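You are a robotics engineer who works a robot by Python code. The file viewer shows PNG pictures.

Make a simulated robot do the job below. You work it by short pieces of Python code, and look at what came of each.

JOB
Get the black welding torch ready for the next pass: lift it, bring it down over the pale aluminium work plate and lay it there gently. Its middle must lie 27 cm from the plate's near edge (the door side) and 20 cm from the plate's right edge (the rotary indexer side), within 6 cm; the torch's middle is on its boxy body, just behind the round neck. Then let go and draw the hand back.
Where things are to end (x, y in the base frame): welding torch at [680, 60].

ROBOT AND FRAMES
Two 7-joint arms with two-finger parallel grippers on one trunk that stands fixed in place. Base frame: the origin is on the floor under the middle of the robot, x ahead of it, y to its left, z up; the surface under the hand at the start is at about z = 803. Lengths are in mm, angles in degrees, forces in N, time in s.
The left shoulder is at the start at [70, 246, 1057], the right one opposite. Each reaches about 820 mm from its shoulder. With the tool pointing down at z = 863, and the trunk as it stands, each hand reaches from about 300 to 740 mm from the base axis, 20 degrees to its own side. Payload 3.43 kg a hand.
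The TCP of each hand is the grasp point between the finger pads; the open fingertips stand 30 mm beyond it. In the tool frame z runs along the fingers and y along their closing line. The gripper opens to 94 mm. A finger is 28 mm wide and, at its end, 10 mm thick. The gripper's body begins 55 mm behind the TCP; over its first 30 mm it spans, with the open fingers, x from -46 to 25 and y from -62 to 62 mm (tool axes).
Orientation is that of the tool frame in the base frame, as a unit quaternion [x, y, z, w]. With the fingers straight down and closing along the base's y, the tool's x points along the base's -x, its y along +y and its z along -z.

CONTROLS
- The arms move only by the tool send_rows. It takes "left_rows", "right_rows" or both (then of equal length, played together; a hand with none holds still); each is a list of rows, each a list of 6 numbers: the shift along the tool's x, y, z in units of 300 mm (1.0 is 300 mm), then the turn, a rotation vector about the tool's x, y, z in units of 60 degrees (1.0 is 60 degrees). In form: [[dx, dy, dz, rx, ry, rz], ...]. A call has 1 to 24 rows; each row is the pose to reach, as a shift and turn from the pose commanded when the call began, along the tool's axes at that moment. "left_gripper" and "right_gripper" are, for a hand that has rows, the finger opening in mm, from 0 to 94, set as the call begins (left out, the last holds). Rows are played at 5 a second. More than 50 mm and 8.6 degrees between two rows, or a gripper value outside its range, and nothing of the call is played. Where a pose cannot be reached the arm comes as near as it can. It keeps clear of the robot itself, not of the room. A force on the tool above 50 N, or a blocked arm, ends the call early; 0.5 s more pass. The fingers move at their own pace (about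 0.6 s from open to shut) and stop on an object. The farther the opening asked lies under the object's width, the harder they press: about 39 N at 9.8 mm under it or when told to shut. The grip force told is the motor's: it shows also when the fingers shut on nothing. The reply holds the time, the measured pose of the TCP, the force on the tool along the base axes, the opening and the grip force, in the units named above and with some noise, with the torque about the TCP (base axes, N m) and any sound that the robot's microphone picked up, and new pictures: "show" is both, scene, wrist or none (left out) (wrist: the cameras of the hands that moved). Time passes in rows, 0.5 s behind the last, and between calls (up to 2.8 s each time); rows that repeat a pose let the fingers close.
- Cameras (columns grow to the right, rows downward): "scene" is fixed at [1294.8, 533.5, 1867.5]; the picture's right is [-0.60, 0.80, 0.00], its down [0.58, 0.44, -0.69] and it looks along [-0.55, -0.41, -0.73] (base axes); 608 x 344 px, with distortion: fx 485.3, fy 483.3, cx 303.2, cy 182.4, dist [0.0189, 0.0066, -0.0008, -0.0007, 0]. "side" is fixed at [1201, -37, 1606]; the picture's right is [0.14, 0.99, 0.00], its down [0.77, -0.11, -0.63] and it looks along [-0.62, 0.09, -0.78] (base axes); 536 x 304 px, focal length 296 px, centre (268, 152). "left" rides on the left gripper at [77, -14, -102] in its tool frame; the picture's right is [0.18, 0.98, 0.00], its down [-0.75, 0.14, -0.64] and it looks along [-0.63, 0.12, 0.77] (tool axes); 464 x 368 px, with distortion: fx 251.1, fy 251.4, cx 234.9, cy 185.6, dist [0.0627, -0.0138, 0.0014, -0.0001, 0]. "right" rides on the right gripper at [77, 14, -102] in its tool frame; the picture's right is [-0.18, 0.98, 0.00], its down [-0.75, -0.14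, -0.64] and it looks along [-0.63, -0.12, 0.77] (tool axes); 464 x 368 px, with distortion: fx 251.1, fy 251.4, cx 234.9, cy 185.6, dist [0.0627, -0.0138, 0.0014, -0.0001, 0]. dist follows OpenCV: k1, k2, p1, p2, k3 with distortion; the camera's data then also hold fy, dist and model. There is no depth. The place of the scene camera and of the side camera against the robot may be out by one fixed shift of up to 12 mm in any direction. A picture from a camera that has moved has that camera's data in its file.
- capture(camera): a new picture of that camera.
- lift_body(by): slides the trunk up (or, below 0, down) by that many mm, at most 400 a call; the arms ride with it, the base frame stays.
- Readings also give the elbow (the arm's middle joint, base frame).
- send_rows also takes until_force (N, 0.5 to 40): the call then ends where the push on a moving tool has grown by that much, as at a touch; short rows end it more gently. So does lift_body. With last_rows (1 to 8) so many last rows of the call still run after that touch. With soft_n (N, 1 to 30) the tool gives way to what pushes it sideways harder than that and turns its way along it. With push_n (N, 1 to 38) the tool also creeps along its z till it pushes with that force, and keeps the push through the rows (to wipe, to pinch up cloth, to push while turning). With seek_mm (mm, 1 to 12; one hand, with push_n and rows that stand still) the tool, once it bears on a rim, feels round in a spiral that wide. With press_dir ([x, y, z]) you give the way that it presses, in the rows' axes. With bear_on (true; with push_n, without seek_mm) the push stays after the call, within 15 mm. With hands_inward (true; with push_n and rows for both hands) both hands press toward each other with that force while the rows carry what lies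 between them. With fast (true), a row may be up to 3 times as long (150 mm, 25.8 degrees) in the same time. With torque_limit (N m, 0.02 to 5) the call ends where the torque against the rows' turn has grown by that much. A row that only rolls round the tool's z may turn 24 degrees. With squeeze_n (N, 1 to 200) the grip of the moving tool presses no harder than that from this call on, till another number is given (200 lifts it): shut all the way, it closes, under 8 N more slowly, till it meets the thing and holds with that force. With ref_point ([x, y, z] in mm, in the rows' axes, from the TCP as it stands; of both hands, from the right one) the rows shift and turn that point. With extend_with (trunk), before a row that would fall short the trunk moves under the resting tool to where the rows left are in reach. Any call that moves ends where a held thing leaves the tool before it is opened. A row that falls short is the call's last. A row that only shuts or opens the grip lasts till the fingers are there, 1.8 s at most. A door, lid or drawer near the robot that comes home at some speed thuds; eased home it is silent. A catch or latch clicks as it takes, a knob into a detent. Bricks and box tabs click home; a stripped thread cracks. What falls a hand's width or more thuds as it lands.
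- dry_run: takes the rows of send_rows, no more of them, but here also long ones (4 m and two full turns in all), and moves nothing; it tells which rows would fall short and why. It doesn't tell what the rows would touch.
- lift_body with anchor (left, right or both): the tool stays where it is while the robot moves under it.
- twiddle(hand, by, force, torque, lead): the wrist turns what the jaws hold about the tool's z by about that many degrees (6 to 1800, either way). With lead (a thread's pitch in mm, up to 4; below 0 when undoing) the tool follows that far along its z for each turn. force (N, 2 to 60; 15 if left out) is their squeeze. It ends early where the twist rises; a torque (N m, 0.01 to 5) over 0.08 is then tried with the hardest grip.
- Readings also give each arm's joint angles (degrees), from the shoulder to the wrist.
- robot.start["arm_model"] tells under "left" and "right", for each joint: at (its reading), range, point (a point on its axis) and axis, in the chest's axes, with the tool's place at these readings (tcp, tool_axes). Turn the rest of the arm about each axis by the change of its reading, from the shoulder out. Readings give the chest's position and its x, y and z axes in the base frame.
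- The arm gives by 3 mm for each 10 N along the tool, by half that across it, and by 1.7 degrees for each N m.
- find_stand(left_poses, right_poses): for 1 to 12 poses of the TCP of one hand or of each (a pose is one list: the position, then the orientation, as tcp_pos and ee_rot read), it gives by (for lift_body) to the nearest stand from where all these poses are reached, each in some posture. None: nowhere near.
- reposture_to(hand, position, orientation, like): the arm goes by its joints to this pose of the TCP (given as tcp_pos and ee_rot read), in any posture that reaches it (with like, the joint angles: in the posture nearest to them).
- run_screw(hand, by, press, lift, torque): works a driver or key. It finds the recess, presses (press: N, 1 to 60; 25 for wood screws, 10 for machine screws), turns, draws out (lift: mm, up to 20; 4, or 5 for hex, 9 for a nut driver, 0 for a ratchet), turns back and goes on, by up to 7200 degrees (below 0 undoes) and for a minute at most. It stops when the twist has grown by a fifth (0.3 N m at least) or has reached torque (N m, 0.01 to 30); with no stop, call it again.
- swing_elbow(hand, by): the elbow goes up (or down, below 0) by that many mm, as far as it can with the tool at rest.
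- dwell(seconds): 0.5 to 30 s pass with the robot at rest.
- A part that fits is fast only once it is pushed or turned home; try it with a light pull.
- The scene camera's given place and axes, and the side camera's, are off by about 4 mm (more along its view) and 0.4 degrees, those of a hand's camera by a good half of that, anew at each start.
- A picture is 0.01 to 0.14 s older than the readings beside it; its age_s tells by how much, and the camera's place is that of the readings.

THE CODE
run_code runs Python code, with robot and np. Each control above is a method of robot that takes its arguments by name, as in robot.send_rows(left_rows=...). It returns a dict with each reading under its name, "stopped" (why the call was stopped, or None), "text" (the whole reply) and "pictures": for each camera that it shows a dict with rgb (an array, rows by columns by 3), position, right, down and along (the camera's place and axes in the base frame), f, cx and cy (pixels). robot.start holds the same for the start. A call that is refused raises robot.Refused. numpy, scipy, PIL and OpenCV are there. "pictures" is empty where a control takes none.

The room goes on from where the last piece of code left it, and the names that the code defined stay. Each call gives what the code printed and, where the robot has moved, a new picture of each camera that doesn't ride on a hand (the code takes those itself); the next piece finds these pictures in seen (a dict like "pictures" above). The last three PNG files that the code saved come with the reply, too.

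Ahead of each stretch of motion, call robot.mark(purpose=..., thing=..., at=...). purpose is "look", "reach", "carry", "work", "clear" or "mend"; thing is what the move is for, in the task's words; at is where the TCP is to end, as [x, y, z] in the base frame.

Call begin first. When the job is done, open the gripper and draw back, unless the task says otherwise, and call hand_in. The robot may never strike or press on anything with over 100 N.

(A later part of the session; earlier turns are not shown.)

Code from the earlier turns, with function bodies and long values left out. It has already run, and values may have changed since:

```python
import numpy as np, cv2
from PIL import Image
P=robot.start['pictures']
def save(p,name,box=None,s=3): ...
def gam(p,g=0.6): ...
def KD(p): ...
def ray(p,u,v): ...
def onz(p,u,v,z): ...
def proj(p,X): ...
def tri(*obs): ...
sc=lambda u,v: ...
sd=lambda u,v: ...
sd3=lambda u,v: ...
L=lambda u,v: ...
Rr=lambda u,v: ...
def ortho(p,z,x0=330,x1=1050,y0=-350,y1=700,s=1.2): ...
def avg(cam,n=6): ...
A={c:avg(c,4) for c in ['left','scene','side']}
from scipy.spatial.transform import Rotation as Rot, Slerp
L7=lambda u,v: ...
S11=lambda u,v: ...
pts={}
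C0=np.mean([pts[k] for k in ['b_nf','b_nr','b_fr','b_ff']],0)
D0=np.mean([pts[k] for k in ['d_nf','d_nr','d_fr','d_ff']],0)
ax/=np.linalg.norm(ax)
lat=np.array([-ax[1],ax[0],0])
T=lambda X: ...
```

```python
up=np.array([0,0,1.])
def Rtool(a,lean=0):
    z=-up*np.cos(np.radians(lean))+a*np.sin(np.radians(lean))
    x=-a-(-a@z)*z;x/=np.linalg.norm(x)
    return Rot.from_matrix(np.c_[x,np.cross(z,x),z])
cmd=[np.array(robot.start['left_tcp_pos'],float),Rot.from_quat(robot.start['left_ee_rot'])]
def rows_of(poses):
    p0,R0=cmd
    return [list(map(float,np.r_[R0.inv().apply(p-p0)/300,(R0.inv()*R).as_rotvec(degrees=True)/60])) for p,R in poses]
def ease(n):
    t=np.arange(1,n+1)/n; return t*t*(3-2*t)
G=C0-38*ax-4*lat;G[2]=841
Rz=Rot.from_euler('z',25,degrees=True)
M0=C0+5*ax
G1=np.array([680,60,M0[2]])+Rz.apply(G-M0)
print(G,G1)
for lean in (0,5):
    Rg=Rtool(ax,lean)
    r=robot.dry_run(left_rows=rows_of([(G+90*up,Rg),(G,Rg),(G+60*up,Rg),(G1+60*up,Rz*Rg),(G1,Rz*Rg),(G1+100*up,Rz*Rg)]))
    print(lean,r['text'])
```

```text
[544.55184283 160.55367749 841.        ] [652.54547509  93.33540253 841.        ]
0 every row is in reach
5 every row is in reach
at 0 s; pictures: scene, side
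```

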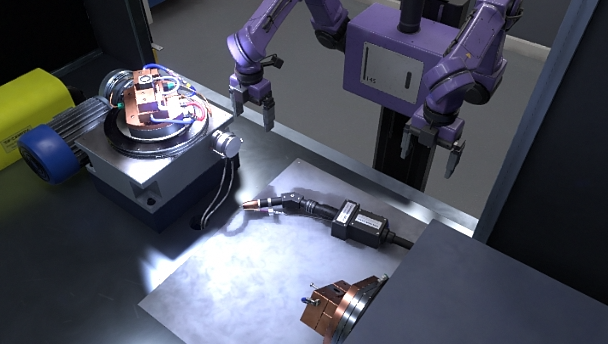

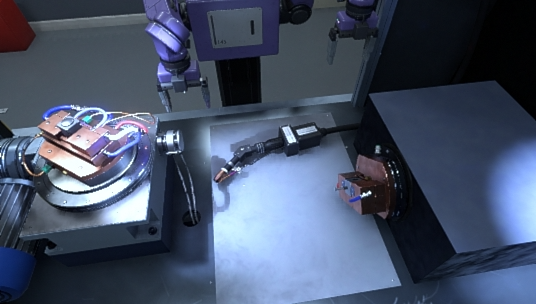

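```python
Rg=Rtool(ax,0)
def go(poses,**kw):
    r=robot.send_rows(left_rows=rows_of(poses),**kw)
    if r['stopped'] is None: cmd[0],cmd[1]=poses[-1][0].copy(),poses[-1][1]
    else: cmd[0],cmd[1]=np.array(r['left_tcp_pos'],float),Rot.from_quat(r['left_ee_rot'])
    print({k:v for k,v in r.items() if k.startswith('left') or k in('stopped','clock','chest position') or 'sound' in k})
    return r
p0,R0=cmd;pre=G+70*up;c=pre+70*up
sl=Slerp([0,1],Rot.concatenate([R0,Rg]))
poses=[((1-t)**2*p0+2*t*(1-t)*c+t*t*pre,sl(t)) for t in ease(16)]
print(robot.dry_run(left_rows=rows_of(poses))['text'])
robot.mark(purpose='reach',thing='welding torch',at=G.round().tolist())
r=go(poses,left_gripper=94,show='wrist')
W=avg('left',3)
save(gam(W),'a.png',None,3)
```

```text
every row is in reach
{'stopped': None, 'clock': 3.8, 'left_tcp_pos': [544.9, 160.7, 911.9], 'left_ee_rot': [0.647, 0.762, 0.0, -0.002], 'left_force': [0.3, -0.1, -1.4], 'left_wrist_torque': [0.0, -0.04, 0.02], 'left_opening': 93.7, 'left_finger_force': 0.0, 'left_joint angles': [141.9, 4.3, 17.8, 89.9, 0.4, -65.1, -41.3], 'left_elbow': [270.9, 256.4, 1268.0], "left joints allow a turn about the tool's z of": [210.0, -100.0], 'chest position': [1.3, 0.7, 1057.1]}
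at 4 s; pictures: scene, side, a.png
```

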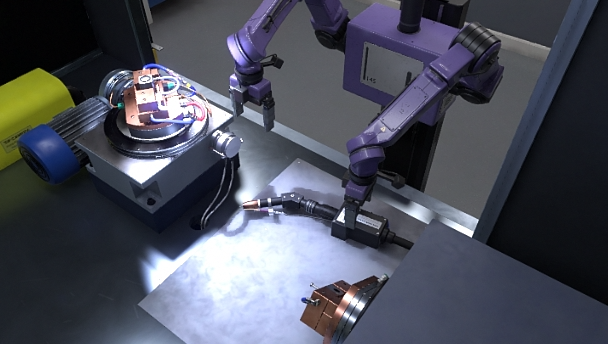

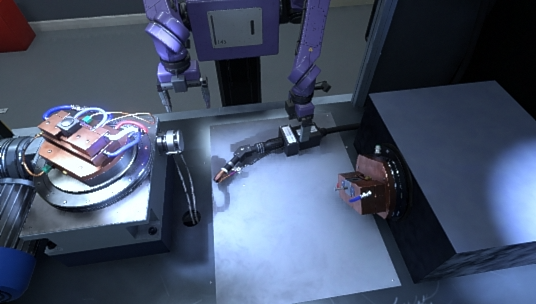

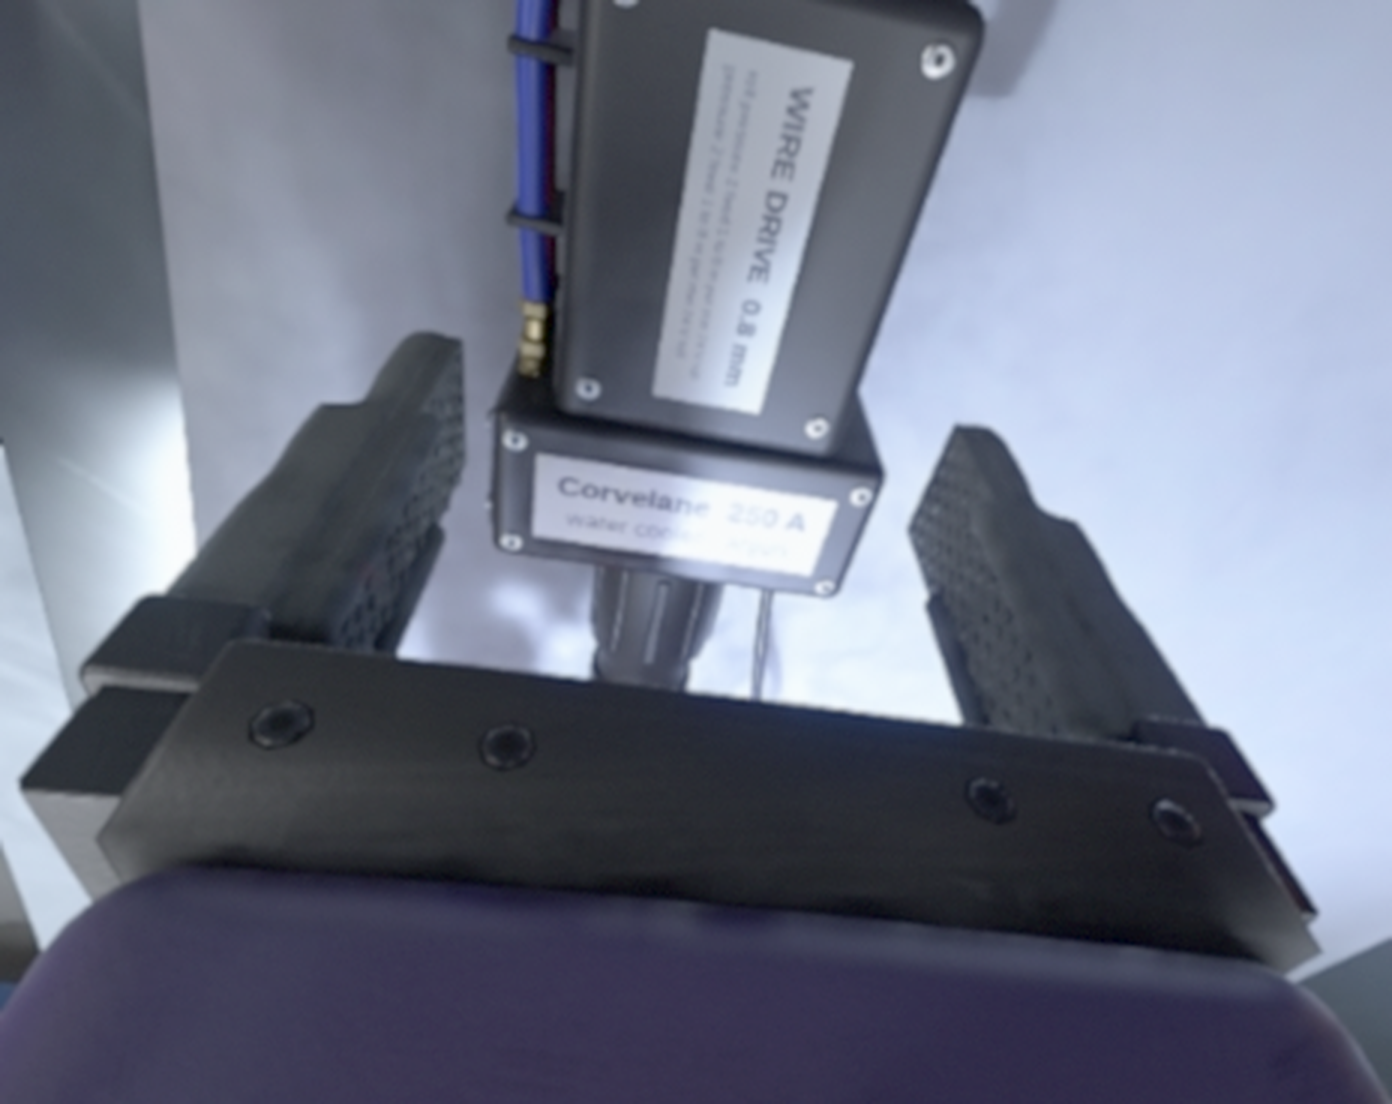

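```python
W3=lambda u,v:(W,u/3-.5,v/3-.5)
pts2={}
for n,a,b in [('b_nf',(594,152),(511,541)),('b_nr',(771,163),(514,439)),('b_fr',(896,636),(861,497)),('b_ff',(745,630),(825,587)),
              ('d_nf',(884,263),(587,388)),('d_fr',(1299,575),(937,60)),('d_ff',(953,561),(817,428))]:
    X,e=tri(L7(*a),W3(*b));pts2[n]=X;print(n,X,e,T(X),T(onz(*W3(*b),861)))
for n,a,b in [('brass end',(950,150),(535,303)),('clip1',(1042,150),(535,221)),('clip2',(1201,150),(533,47))]:
    X,e=tri(L7(*a),W3(*b));print(n,e,T(X))
for n,uv,z in [('hose out',(518,140),840),('clip out',(508,218),840),('body near',(565,200),857),('body far',(915,230),858),('block rear far',(884,468),857),('block rear near',(498,410),857),('plate edge',(140,10),803),('plate edge',(190,500),803)]:
    X=onz(*W3(*uv),z);print(n,T(X),X.round(1))
print('right edge',onz(*Rr(742,20),803),onz(*Rr(820,660),803))
```

```text
b_nf [512.8 109.4 869.7] [0.7, 0.7] [  7.4 -43.5 869.7] [ 14.2 -45.4 861. ]
b_nr [508.2 139.1 871.4] [0.5, 0.5] [-22.6 -43.3 871.4] [-16.5 -45.4 861. ]
b_fr [586.3 151.3 871.1] [0.8, 0.8] [-22.2  35.7 871.1] [-15.8  38.6 861. ]
b_ff [592.7 120.2 867.2] [0.9, 0.9] [  9.5  37.1 867.2] [ 14.5  38.4 861. ]
d_nf [519.9 156.1 870.7] [0.3, 0.3] [-37.5 -29.  870.7] [-32.6 -29.9 861. ]
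d_fr [560.3 229.6 865.4] [1.2, 1.2] [-103.7   22.5  865.4] [-102.8   22.6  861. ]
d_ff [569.  164.  871.1] [0.8, 0.8] [-37.5  20.7 871.1] [-32.4  22.7 861. ]
brass end [0.6, 0.6] [-46.4 -43.3 852.4]
clip1 [0.6, 0.6] [-62.7 -43.9 851.2]
clip2 [0.6, 0.6] [-91.3 -45.2 850.4]
hose out [-73.2 -49.5 840. ] [494.  188.1 840. ]
clip out [-57.9 -51.4 840. ] [494.6 172.7 840. ]
body near [-68.9 -37.5 857. ] [506.5 185.7 857. ]
body far [-76.3  29.9 858. ] [571.9 203.8 858. ]
block rear far [-22.5  42.9 857. ] [593.3 152.7 857. ]
block rear near [-21.  -49.9 857. ] [502.  136.4 857. ]
plate edge [ -72.9 -137.4  803. ] [407.3 173.7 803. ]
plate edge [  65.4 -160.1  803. ] [406.9  33.6 803. ]
right edge [ 520.28030472 -142.83981872  803.        ] [ 898.3506409  -144.85673317  803.        ]
at 4 s; pictures: none, as the robot has not moved
```

```python
G=C0-41.5*ax-7*lat;G[2]=842
p0=cmd[0].copy()
poses=[]
for t in ease(7):
    p=p0+(G-p0)*min(1,t*3);p[2]=p0[2]+(G[2]-p0[2])*t;poses.append((p,Rg))
robot.mark(purpose='reach',thing='welding torch',at=G.round().tolist())
r=go(poses,show='wrist')
save(gam(r['pictures']['left']),'a.png',None,2)
if r['stopped'] is None and np.linalg.norm(r['left_force'])<5:
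    r=go([(G,Rg)],left_gripper=0,show='wrist')
    print(r['text'])
    Wg=r['pictures']['left'];save(gam(Wg),'b.png',None,2)
```

```text
{'stopped': 'stopped in row 7 (left hand): the force on the tool passed its limit at 55 N (the readings are from after the stop); the commanded pose is now the measured one', 'clock': 5.8, 'left_tcp_pos': [548.0, 160.1, 890.3], 'left_ee_rot': [0.645, 0.763, 0.025, 0.038], 'left_force': [-1.4, -0.9, 5.8], 'left_wrist_torque': [-0.04, -0.24, -0.04], 'left_opening': 93.7, 'left_finger_force': 0.0, 'left_joint angles': [142.1, 4.0, 16.4, 94.3, -4.5, -53.7, -43.4], 'left_elbow': [267.9, 260.8, 1266.6], "left joints allow a turn about the tool's z of": [170.0, -100.0], 'chest position': [-1.4, 0.1, 1057.7]}
at 6 s; hardest force stop 55 N; pictures: scene, side, a.png
```

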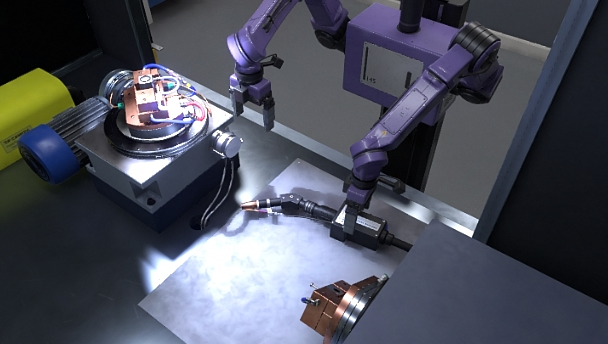

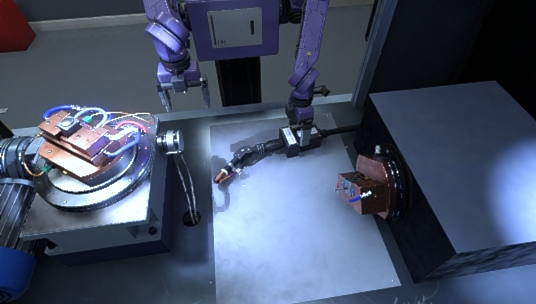

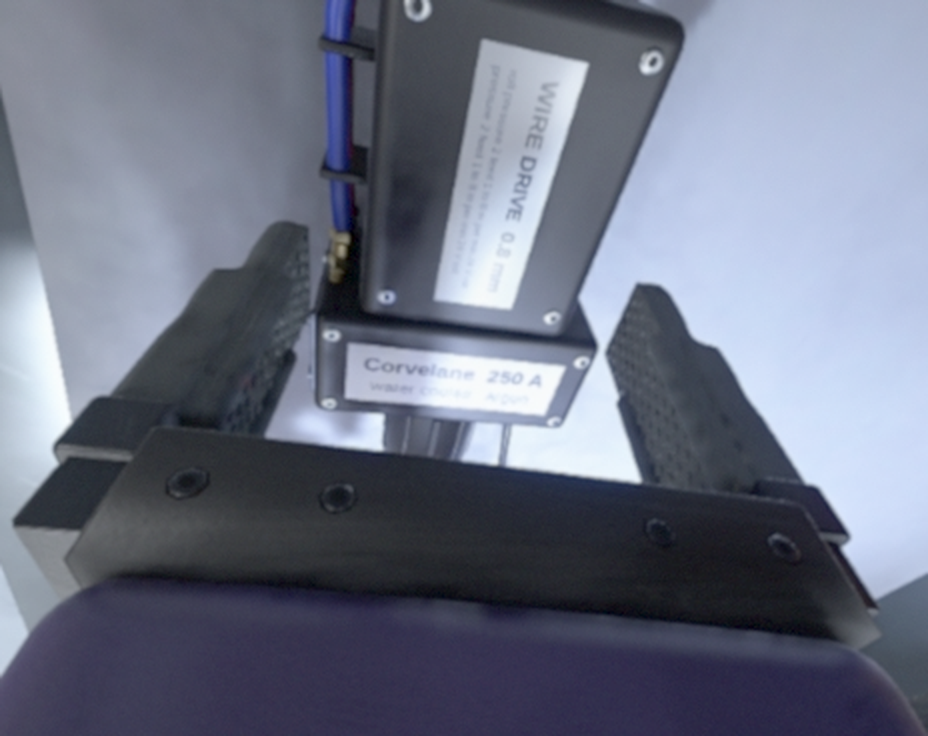

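```python
print(r['text'])
W2=avg('left',3);S2=avg('scene',3);D2=avg('side',3)
save(gam(W2),'a.png',(110,60,370,260),6)
save(gam(S2,.5),'b.png',(290,185,420,260),11)
im=Image.new('RGB',(1440,1300))
for i,p in enumerate([A['side'],D2]): im.paste(Image.fromarray(gam(p,.5)['rgb']).crop((240,110,360,164)).resize((1440,648),Image.LANCZOS),(0,650*i))
im.save('c.png')
pc,Rc=cmd
for sy in(-1,1):
    for sx in(-14,14):
        X=pc+Rc.apply([sx,47*sy,30]);print(sy,sx,T(X),((proj(W2,X)[0]+.5-[110,60])*6).round())
```

```text
clock: 5.8
left_tcp_pos: [548.0, 160.1, 890.3]
left_ee_rot: [0.645, 0.763, 0.025, 0.038]
left_force: [-1.4, -0.9, 5.8]
left_wrist_torque: [-0.04, -0.24, -0.04]
left_opening: 93.7
left_finger_force: 0.0
left_joint angles: [142.1, 4.0, 16.4, 94.3, -4.5, -53.7, -43.4]
left_elbow: [267.9, 260.8, 1266.6]
right_tcp_pos: [563.6, -163.7, 1072.0]
right_ee_rot: [0.0, 1.0, 0.0, 0.0]
right_force: [-0.2, -0.3, -0.3]
right_wrist_torque: [-0.04, -0.02, -0.05]
right_opening: 94.1
right_finger_force: 0.1
right_joint angles: [151.0, -2.4, 11.0, 72.0, 25.2, -94.7, 39.9]
right_elbow: [235.1, -228.5, 1296.5]
left joints allow a turn about the tool's z of: [170.0, -100.0]
trunk travel left (down, up): [-639.0, 201.0]
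chest position: [-1.4, 0.1, 1057.7]
chest axes: [[1.0, -0.0004, 0.0006], [0.0004, 1.0, 0.0003], [-0.0006, -0.0003, 1.0]]
stops so far: 1, the hardest at 55 N
stopped in row 7 (left hand): the force on the tool passed its limit at 55 N (the readings are from after the stop); the commanded pose is now the measured one
-1 -14 [-21.9 -44.8 856.7] [277. 560.]
-1 14 [-49.8 -45.  856. ] [271. 301.]
1 -14 [-22.7  48.9 864.9] [1149.  700.]
1 14 [-50.6  48.7 864.2] [1250.  476.]
at 6 s; pictures: a.png, b.png, c.png
```

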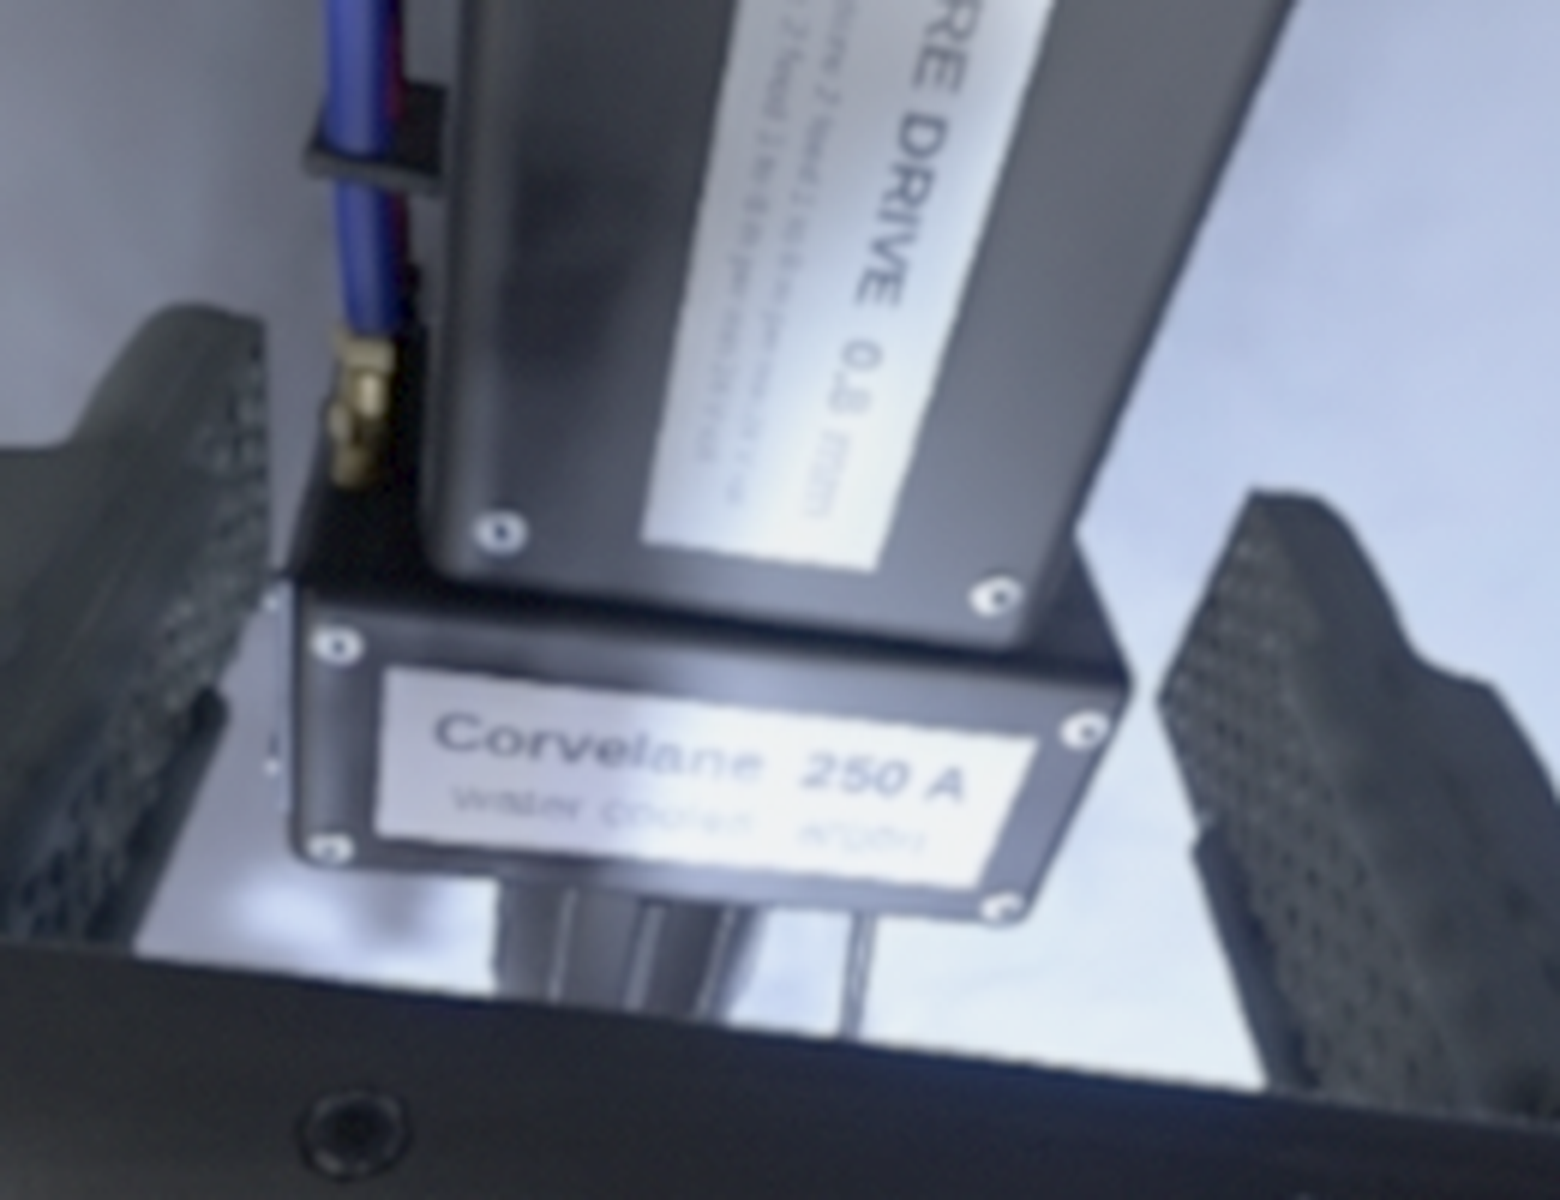

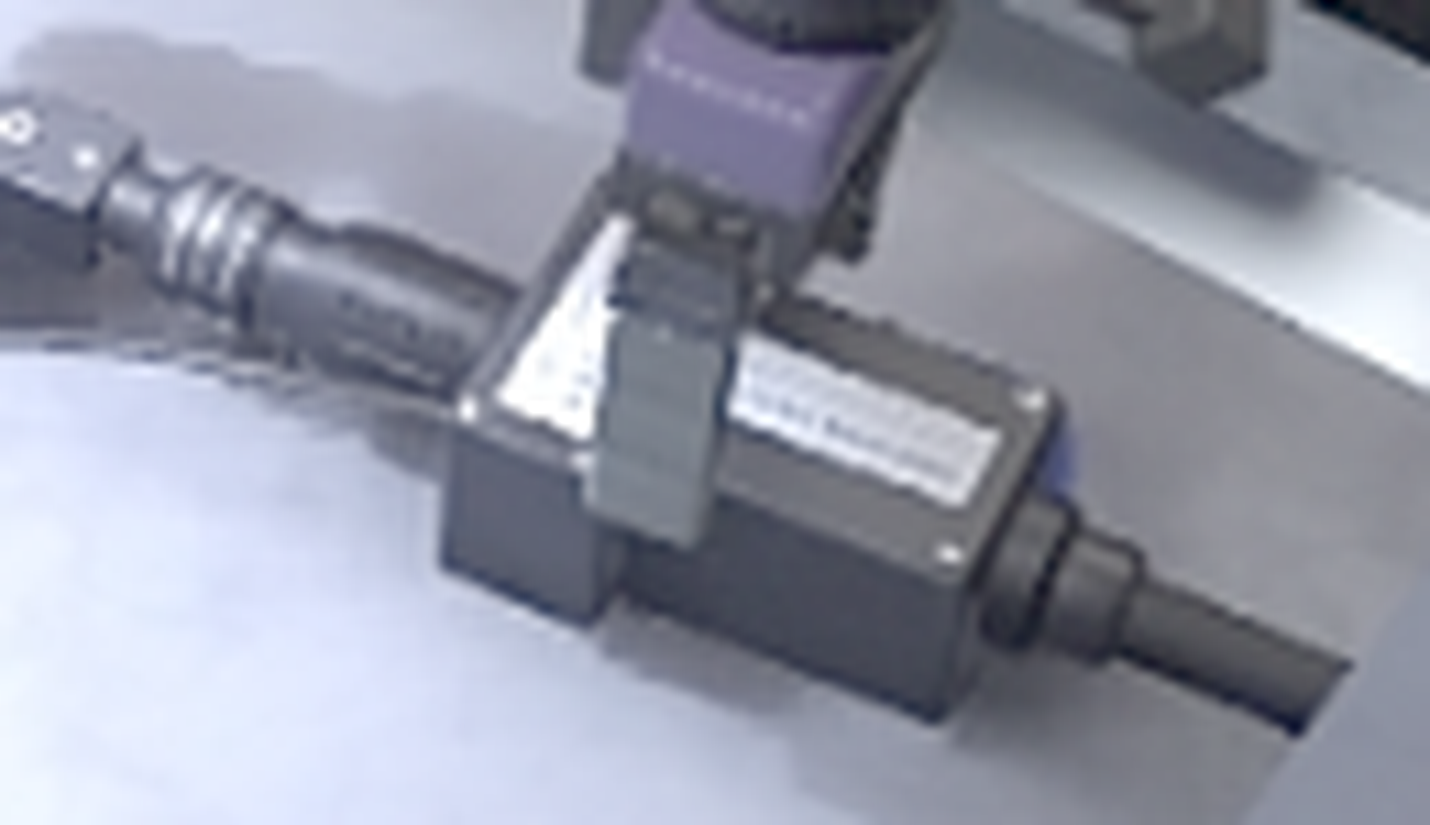

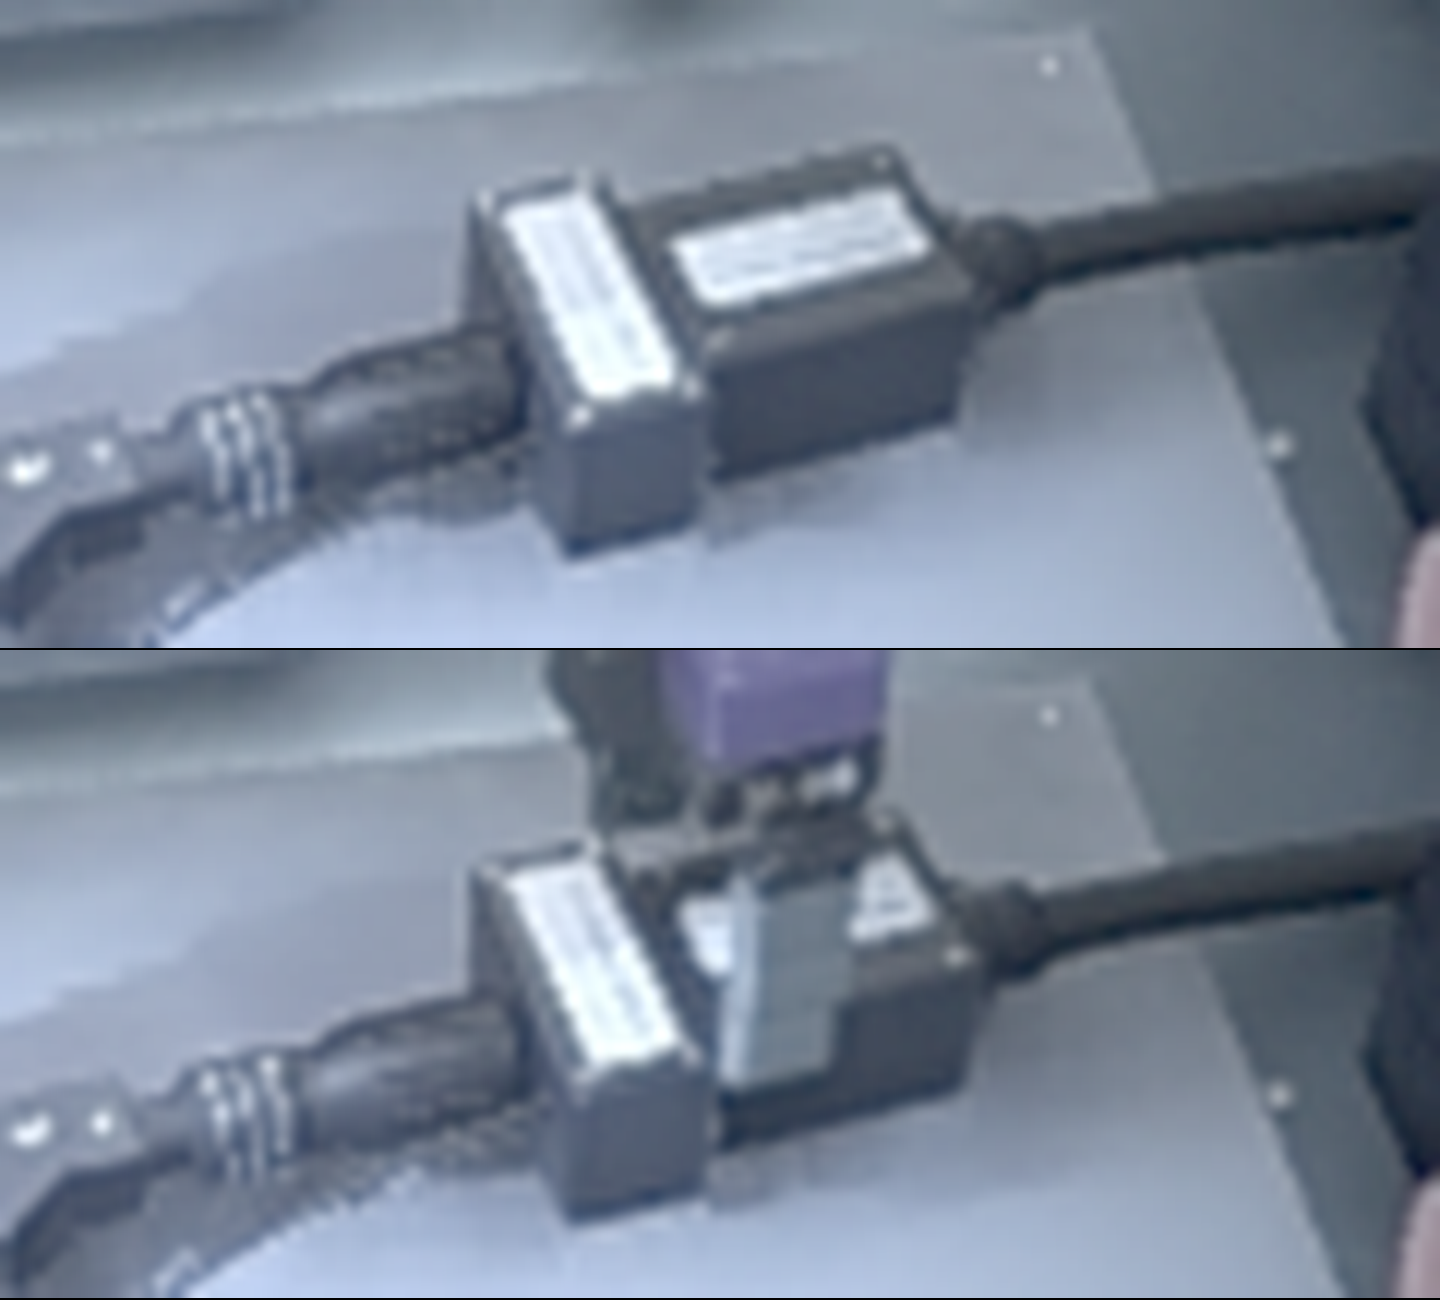

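```python
W6=lambda u,v:(W2,110+u/6-.5,60+v/6-.5)
Wx2=lambda u,v:(W2,u/2-.5,v/2-.5)
ob={'b_nf':W6(329,849),'b_nr':W6(337,646),'b_fr':W6(1086,730),'b_ff':W6(1001,908),'d_nf':W6(500,531),'d_ff':W6(996,596),'d_fr':Wx2(651,62),'d_nr':Wx2(417,7)}
for z in (863,866,869):
    print(z,{k:T(onz(*o,z))[:2].tolist() for k,o in ob.items()})
q={k:onz(*o,866) for k,o in ob.items()}
C2=np.mean([q[k] for k in ['b_nf','b_nr','b_fr','b_ff']],0)
a1=q['d_nf']+q['d_ff']-q['d_nr']-q['d_fr'];l1=q['b_fr']+q['b_ff']-q['b_nr']-q['b_nf']
print(C2,np.degrees(np.arctan2(a1[0],-a1[1])),np.degrees(np.arctan2(l1[1],l1[0])),np.degrees(np.arctan2(lat[1],lat[0])))
for n,uv,z in [('hose out',(325,60),846),('brass out',(333,370),846),('clip out',(305,155),851),('body near',(440,300),862),('body far',(1170,300),863),('block rear far',(1132,682),862),('block rear near',(292,575),862)]:
    print(n,T(onz(*W6(*uv),z)))
```

```text
863 {'b_nf': [13.4, -38.5], 'b_nr': [-16.5, -38.0], 'b_fr': [-16.0, 44.4], 'b_ff': [14.0, 43.7], 'd_nf': [-33.0, -22.7], 'd_ff': [-32.5, 28.6], 'd_fr': [-101.9, 29.4], 'd_nr': [-102.3, -22.0]}
866 {'b_nf': [10.3, -38.1], 'b_nr': [-18.9, -37.6], 'b_fr': [-18.4, 42.8], 'b_ff': [10.8, 42.1], 'd_nf': [-35.0, -22.7], 'd_ff': [-34.5, 27.4], 'd_fr': [-102.3, 28.2], 'd_nr': [-102.7, -22.0]}
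869 {'b_nf': [7.2, -37.7], 'b_nr': [-21.3, -37.2], 'b_fr': [-20.8, 41.2], 'b_ff': [7.7, 40.5], 'd_nf': [-37.0, -22.7], 'd_ff': [-36.5, 26.2], 'd_fr': [-102.6, 26.9], 'd_nr': [-103.0, -22.0]}
[556.18527169 128.02575118 866.        ] 8.52244769939909 8.809381732320626 9.159799094484342
hose out [-68.2 -41.5 846. ]
brass out [-38.4 -40.7 846. ]
clip out [-61.6 -42.6 851. ]
body near [-55.4 -29.7 862. ]
body far [-66.2  34.4 863. ]
block rear far [-22.7  47.7 862. ]
block rear near [-24.1 -42.5 862. ]
at 6 s; pictures: none, as the robot has not moved
```

```python
G=C0-45.5*ax-2*lat;G[2]=843
p0,R0=cmd[0].copy(),cmd[1];sl=Slerp([0,1],Rot.concatenate([R0,Rg]))
poses=[]
for f,g,z in [(.4,.3,895),(1,.8,896),(1,1,892),(1,1,882),(1,1,870),(1,1,858),(1,1,848),(1,1,843)]:
    p=p0+(G-p0)*f;p[2]=z;poses.append((p,sl(g)))
robot.mark(purpose='mend',thing='welding torch',at=G.round().tolist())
r=go(poses,until_force=10,show='wrist')
save(gam(r['pictures']['left']),'a.png',None,3)
print(T(np.array(r['left_tcp_pos'])))
```

```text
{'stopped': None, 'clock': 9.5, 'left_tcp_pos': [544.0, 169.4, 843.8], 'left_ee_rot': [0.647, 0.763, -0.005, -0.006], 'left_force': [0.0, 0.2, -0.3], 'left_wrist_torque': [-0.03, -0.03, 0.02], 'left_opening': 93.7, 'left_finger_force': 0.0, 'left_joint angles': [134.5, 4.0, 15.7, 90.7, -4.0, -55.8, -44.3], 'left_elbow': [295.0, 263.4, 1237.9], "left joints allow a turn about the tool's z of": [170.0, -110.0], 'chest position': [-0.9, 0.7, 1057.7]}
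[-46.8  -3.1 843.8]
at 10 s; pictures: scene, side, a.png
```

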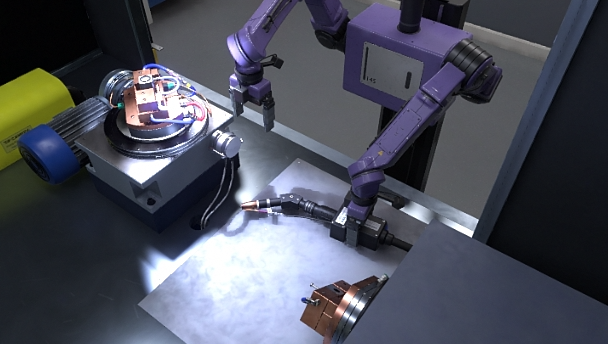

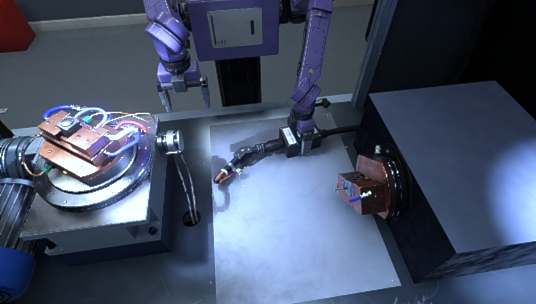

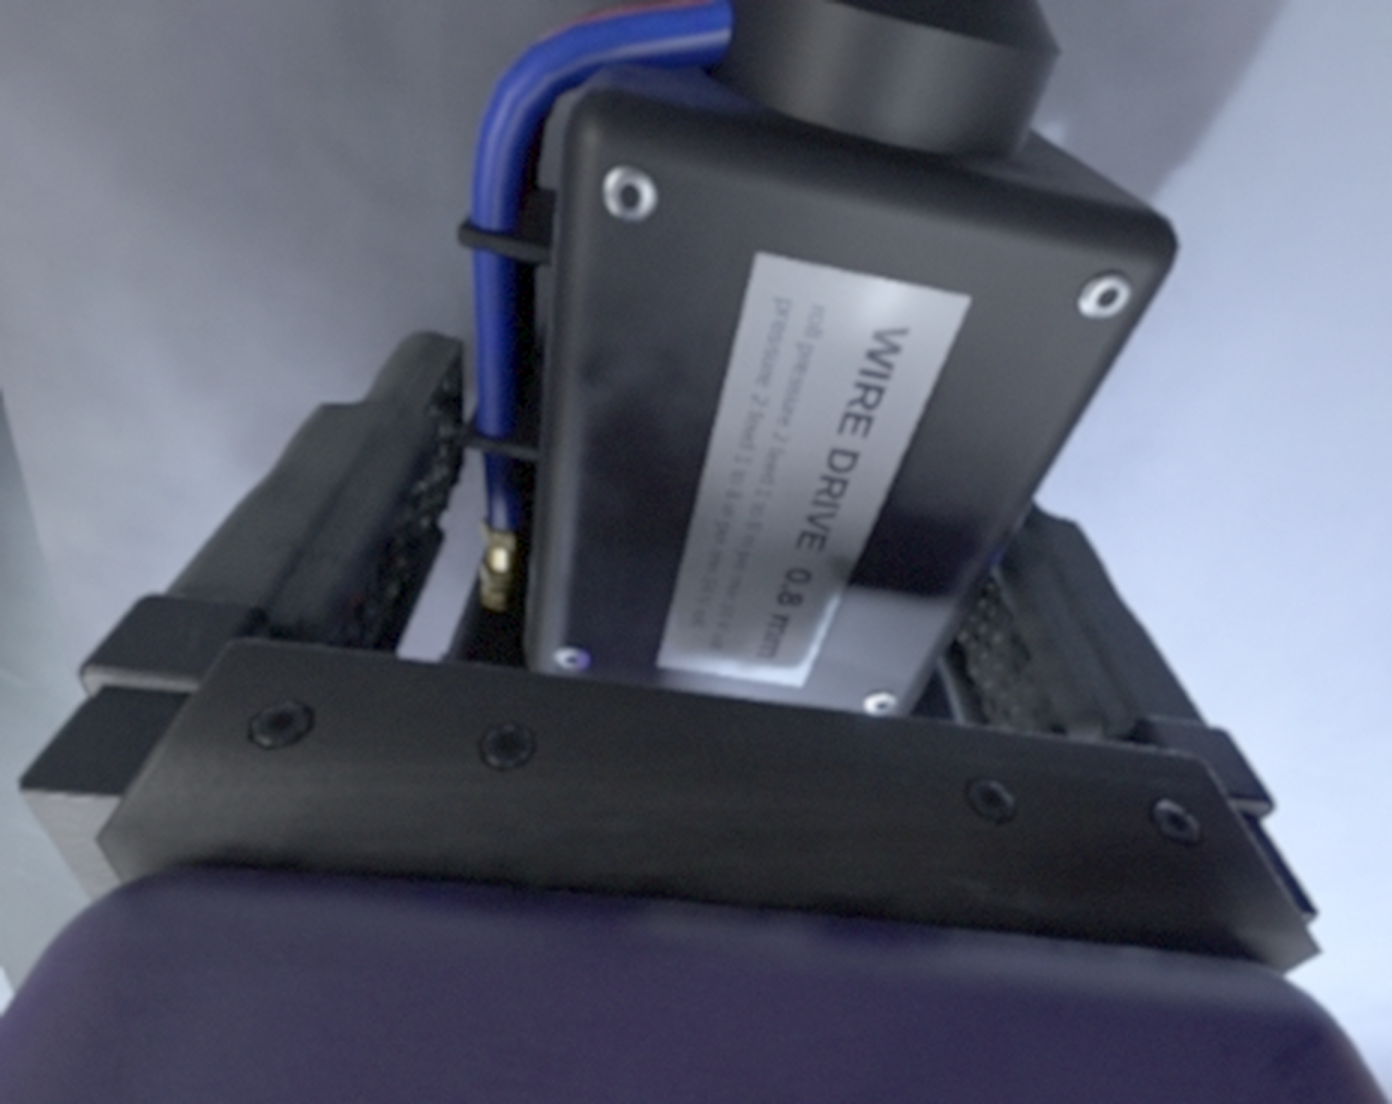

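```python
cmd[0],cmd[1]=np.array(r['left_tcp_pos'],float),Rot.from_quat(r['left_ee_rot'])
G=C0-44*ax-1*lat;G[2]=843.5
robot.mark(purpose='reach',thing='welding torch',at=G.round().tolist())
r=go([(G,Rg)],left_gripper=0,show='wrist')
Wg=r['pictures']['left'];save(gam(Wg),'a.png',None,3)
print(T(np.array(r['left_tcp_pos'])))
```

```text
{'stopped': None, 'clock': 10.5, 'left_tcp_pos': [543.9, 170.2, 842.2], 'left_ee_rot': [0.65, 0.76, -0.004, -0.004], 'left_force': [-4.9, 4.7, 0.3], 'left_wrist_torque': [0.18, -0.18, 0.02], 'left_opening': 83.0, 'left_finger_force': 38.5, 'left_joint angles': [134.1, 4.0, 15.8, 90.1, -4.1, -56.0, -44.7], 'left_elbow': [294.4, 256.6, 1236.4], "left joints allow a turn about the tool's z of": [170.0, -110.0], 'chest position': [-0.9, 1.0, 1058.0]}
[-47.6  -3.1 842.2]
at 11 s; pictures: scene, side, a.png
```

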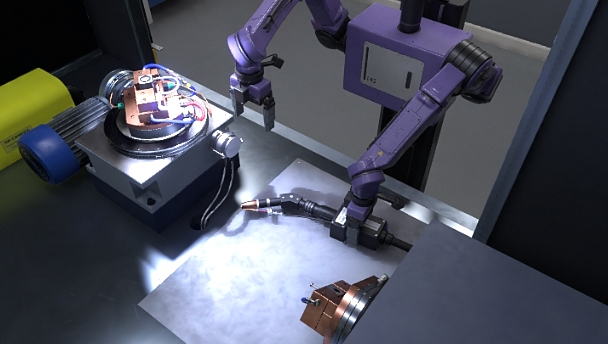

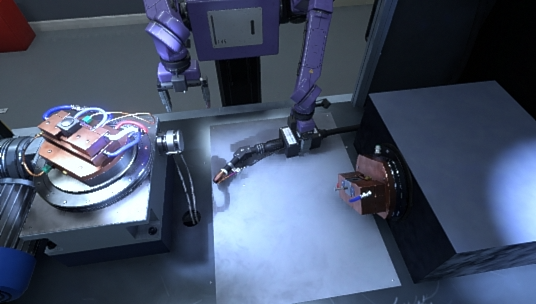

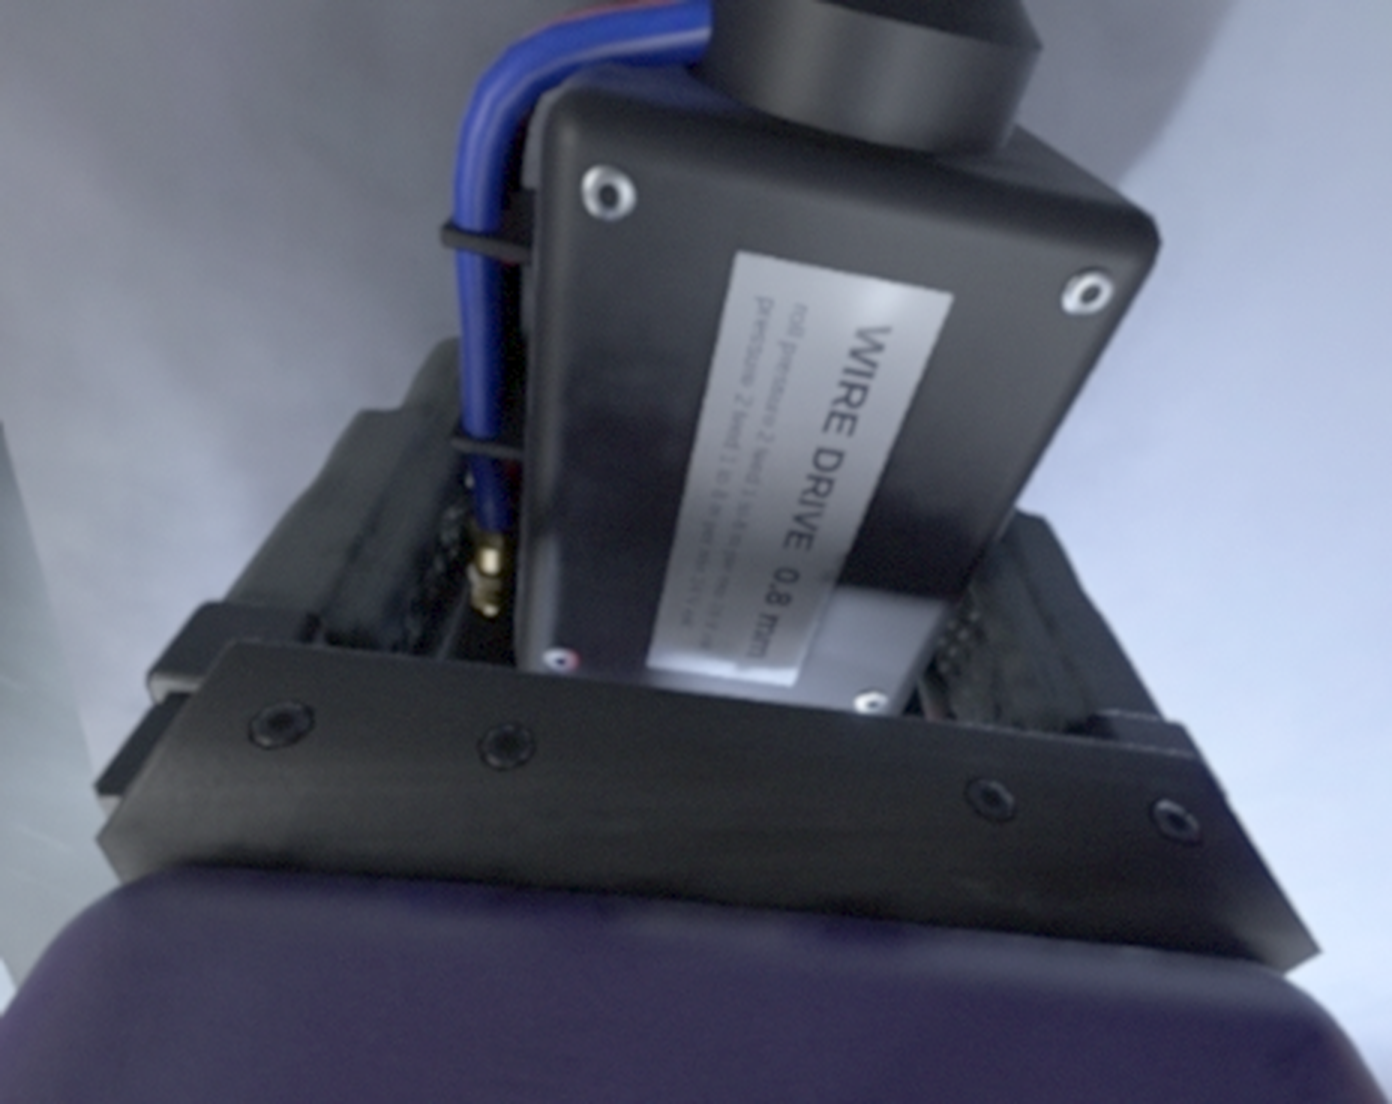

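```python
W4=avg('left',4);S4=avg('scene',4);D4=avg('side',4)
save(gam(W4,.45),'a.png',(100,120,400,260),5)
save(gam(S4,.5),'b.png',(310,185,400,260),14)
save(gam(D4,.5),'c.png',(265,105,335,165),18)
```

```text
at 11 s; pictures: a.png, b.png, c.png
```

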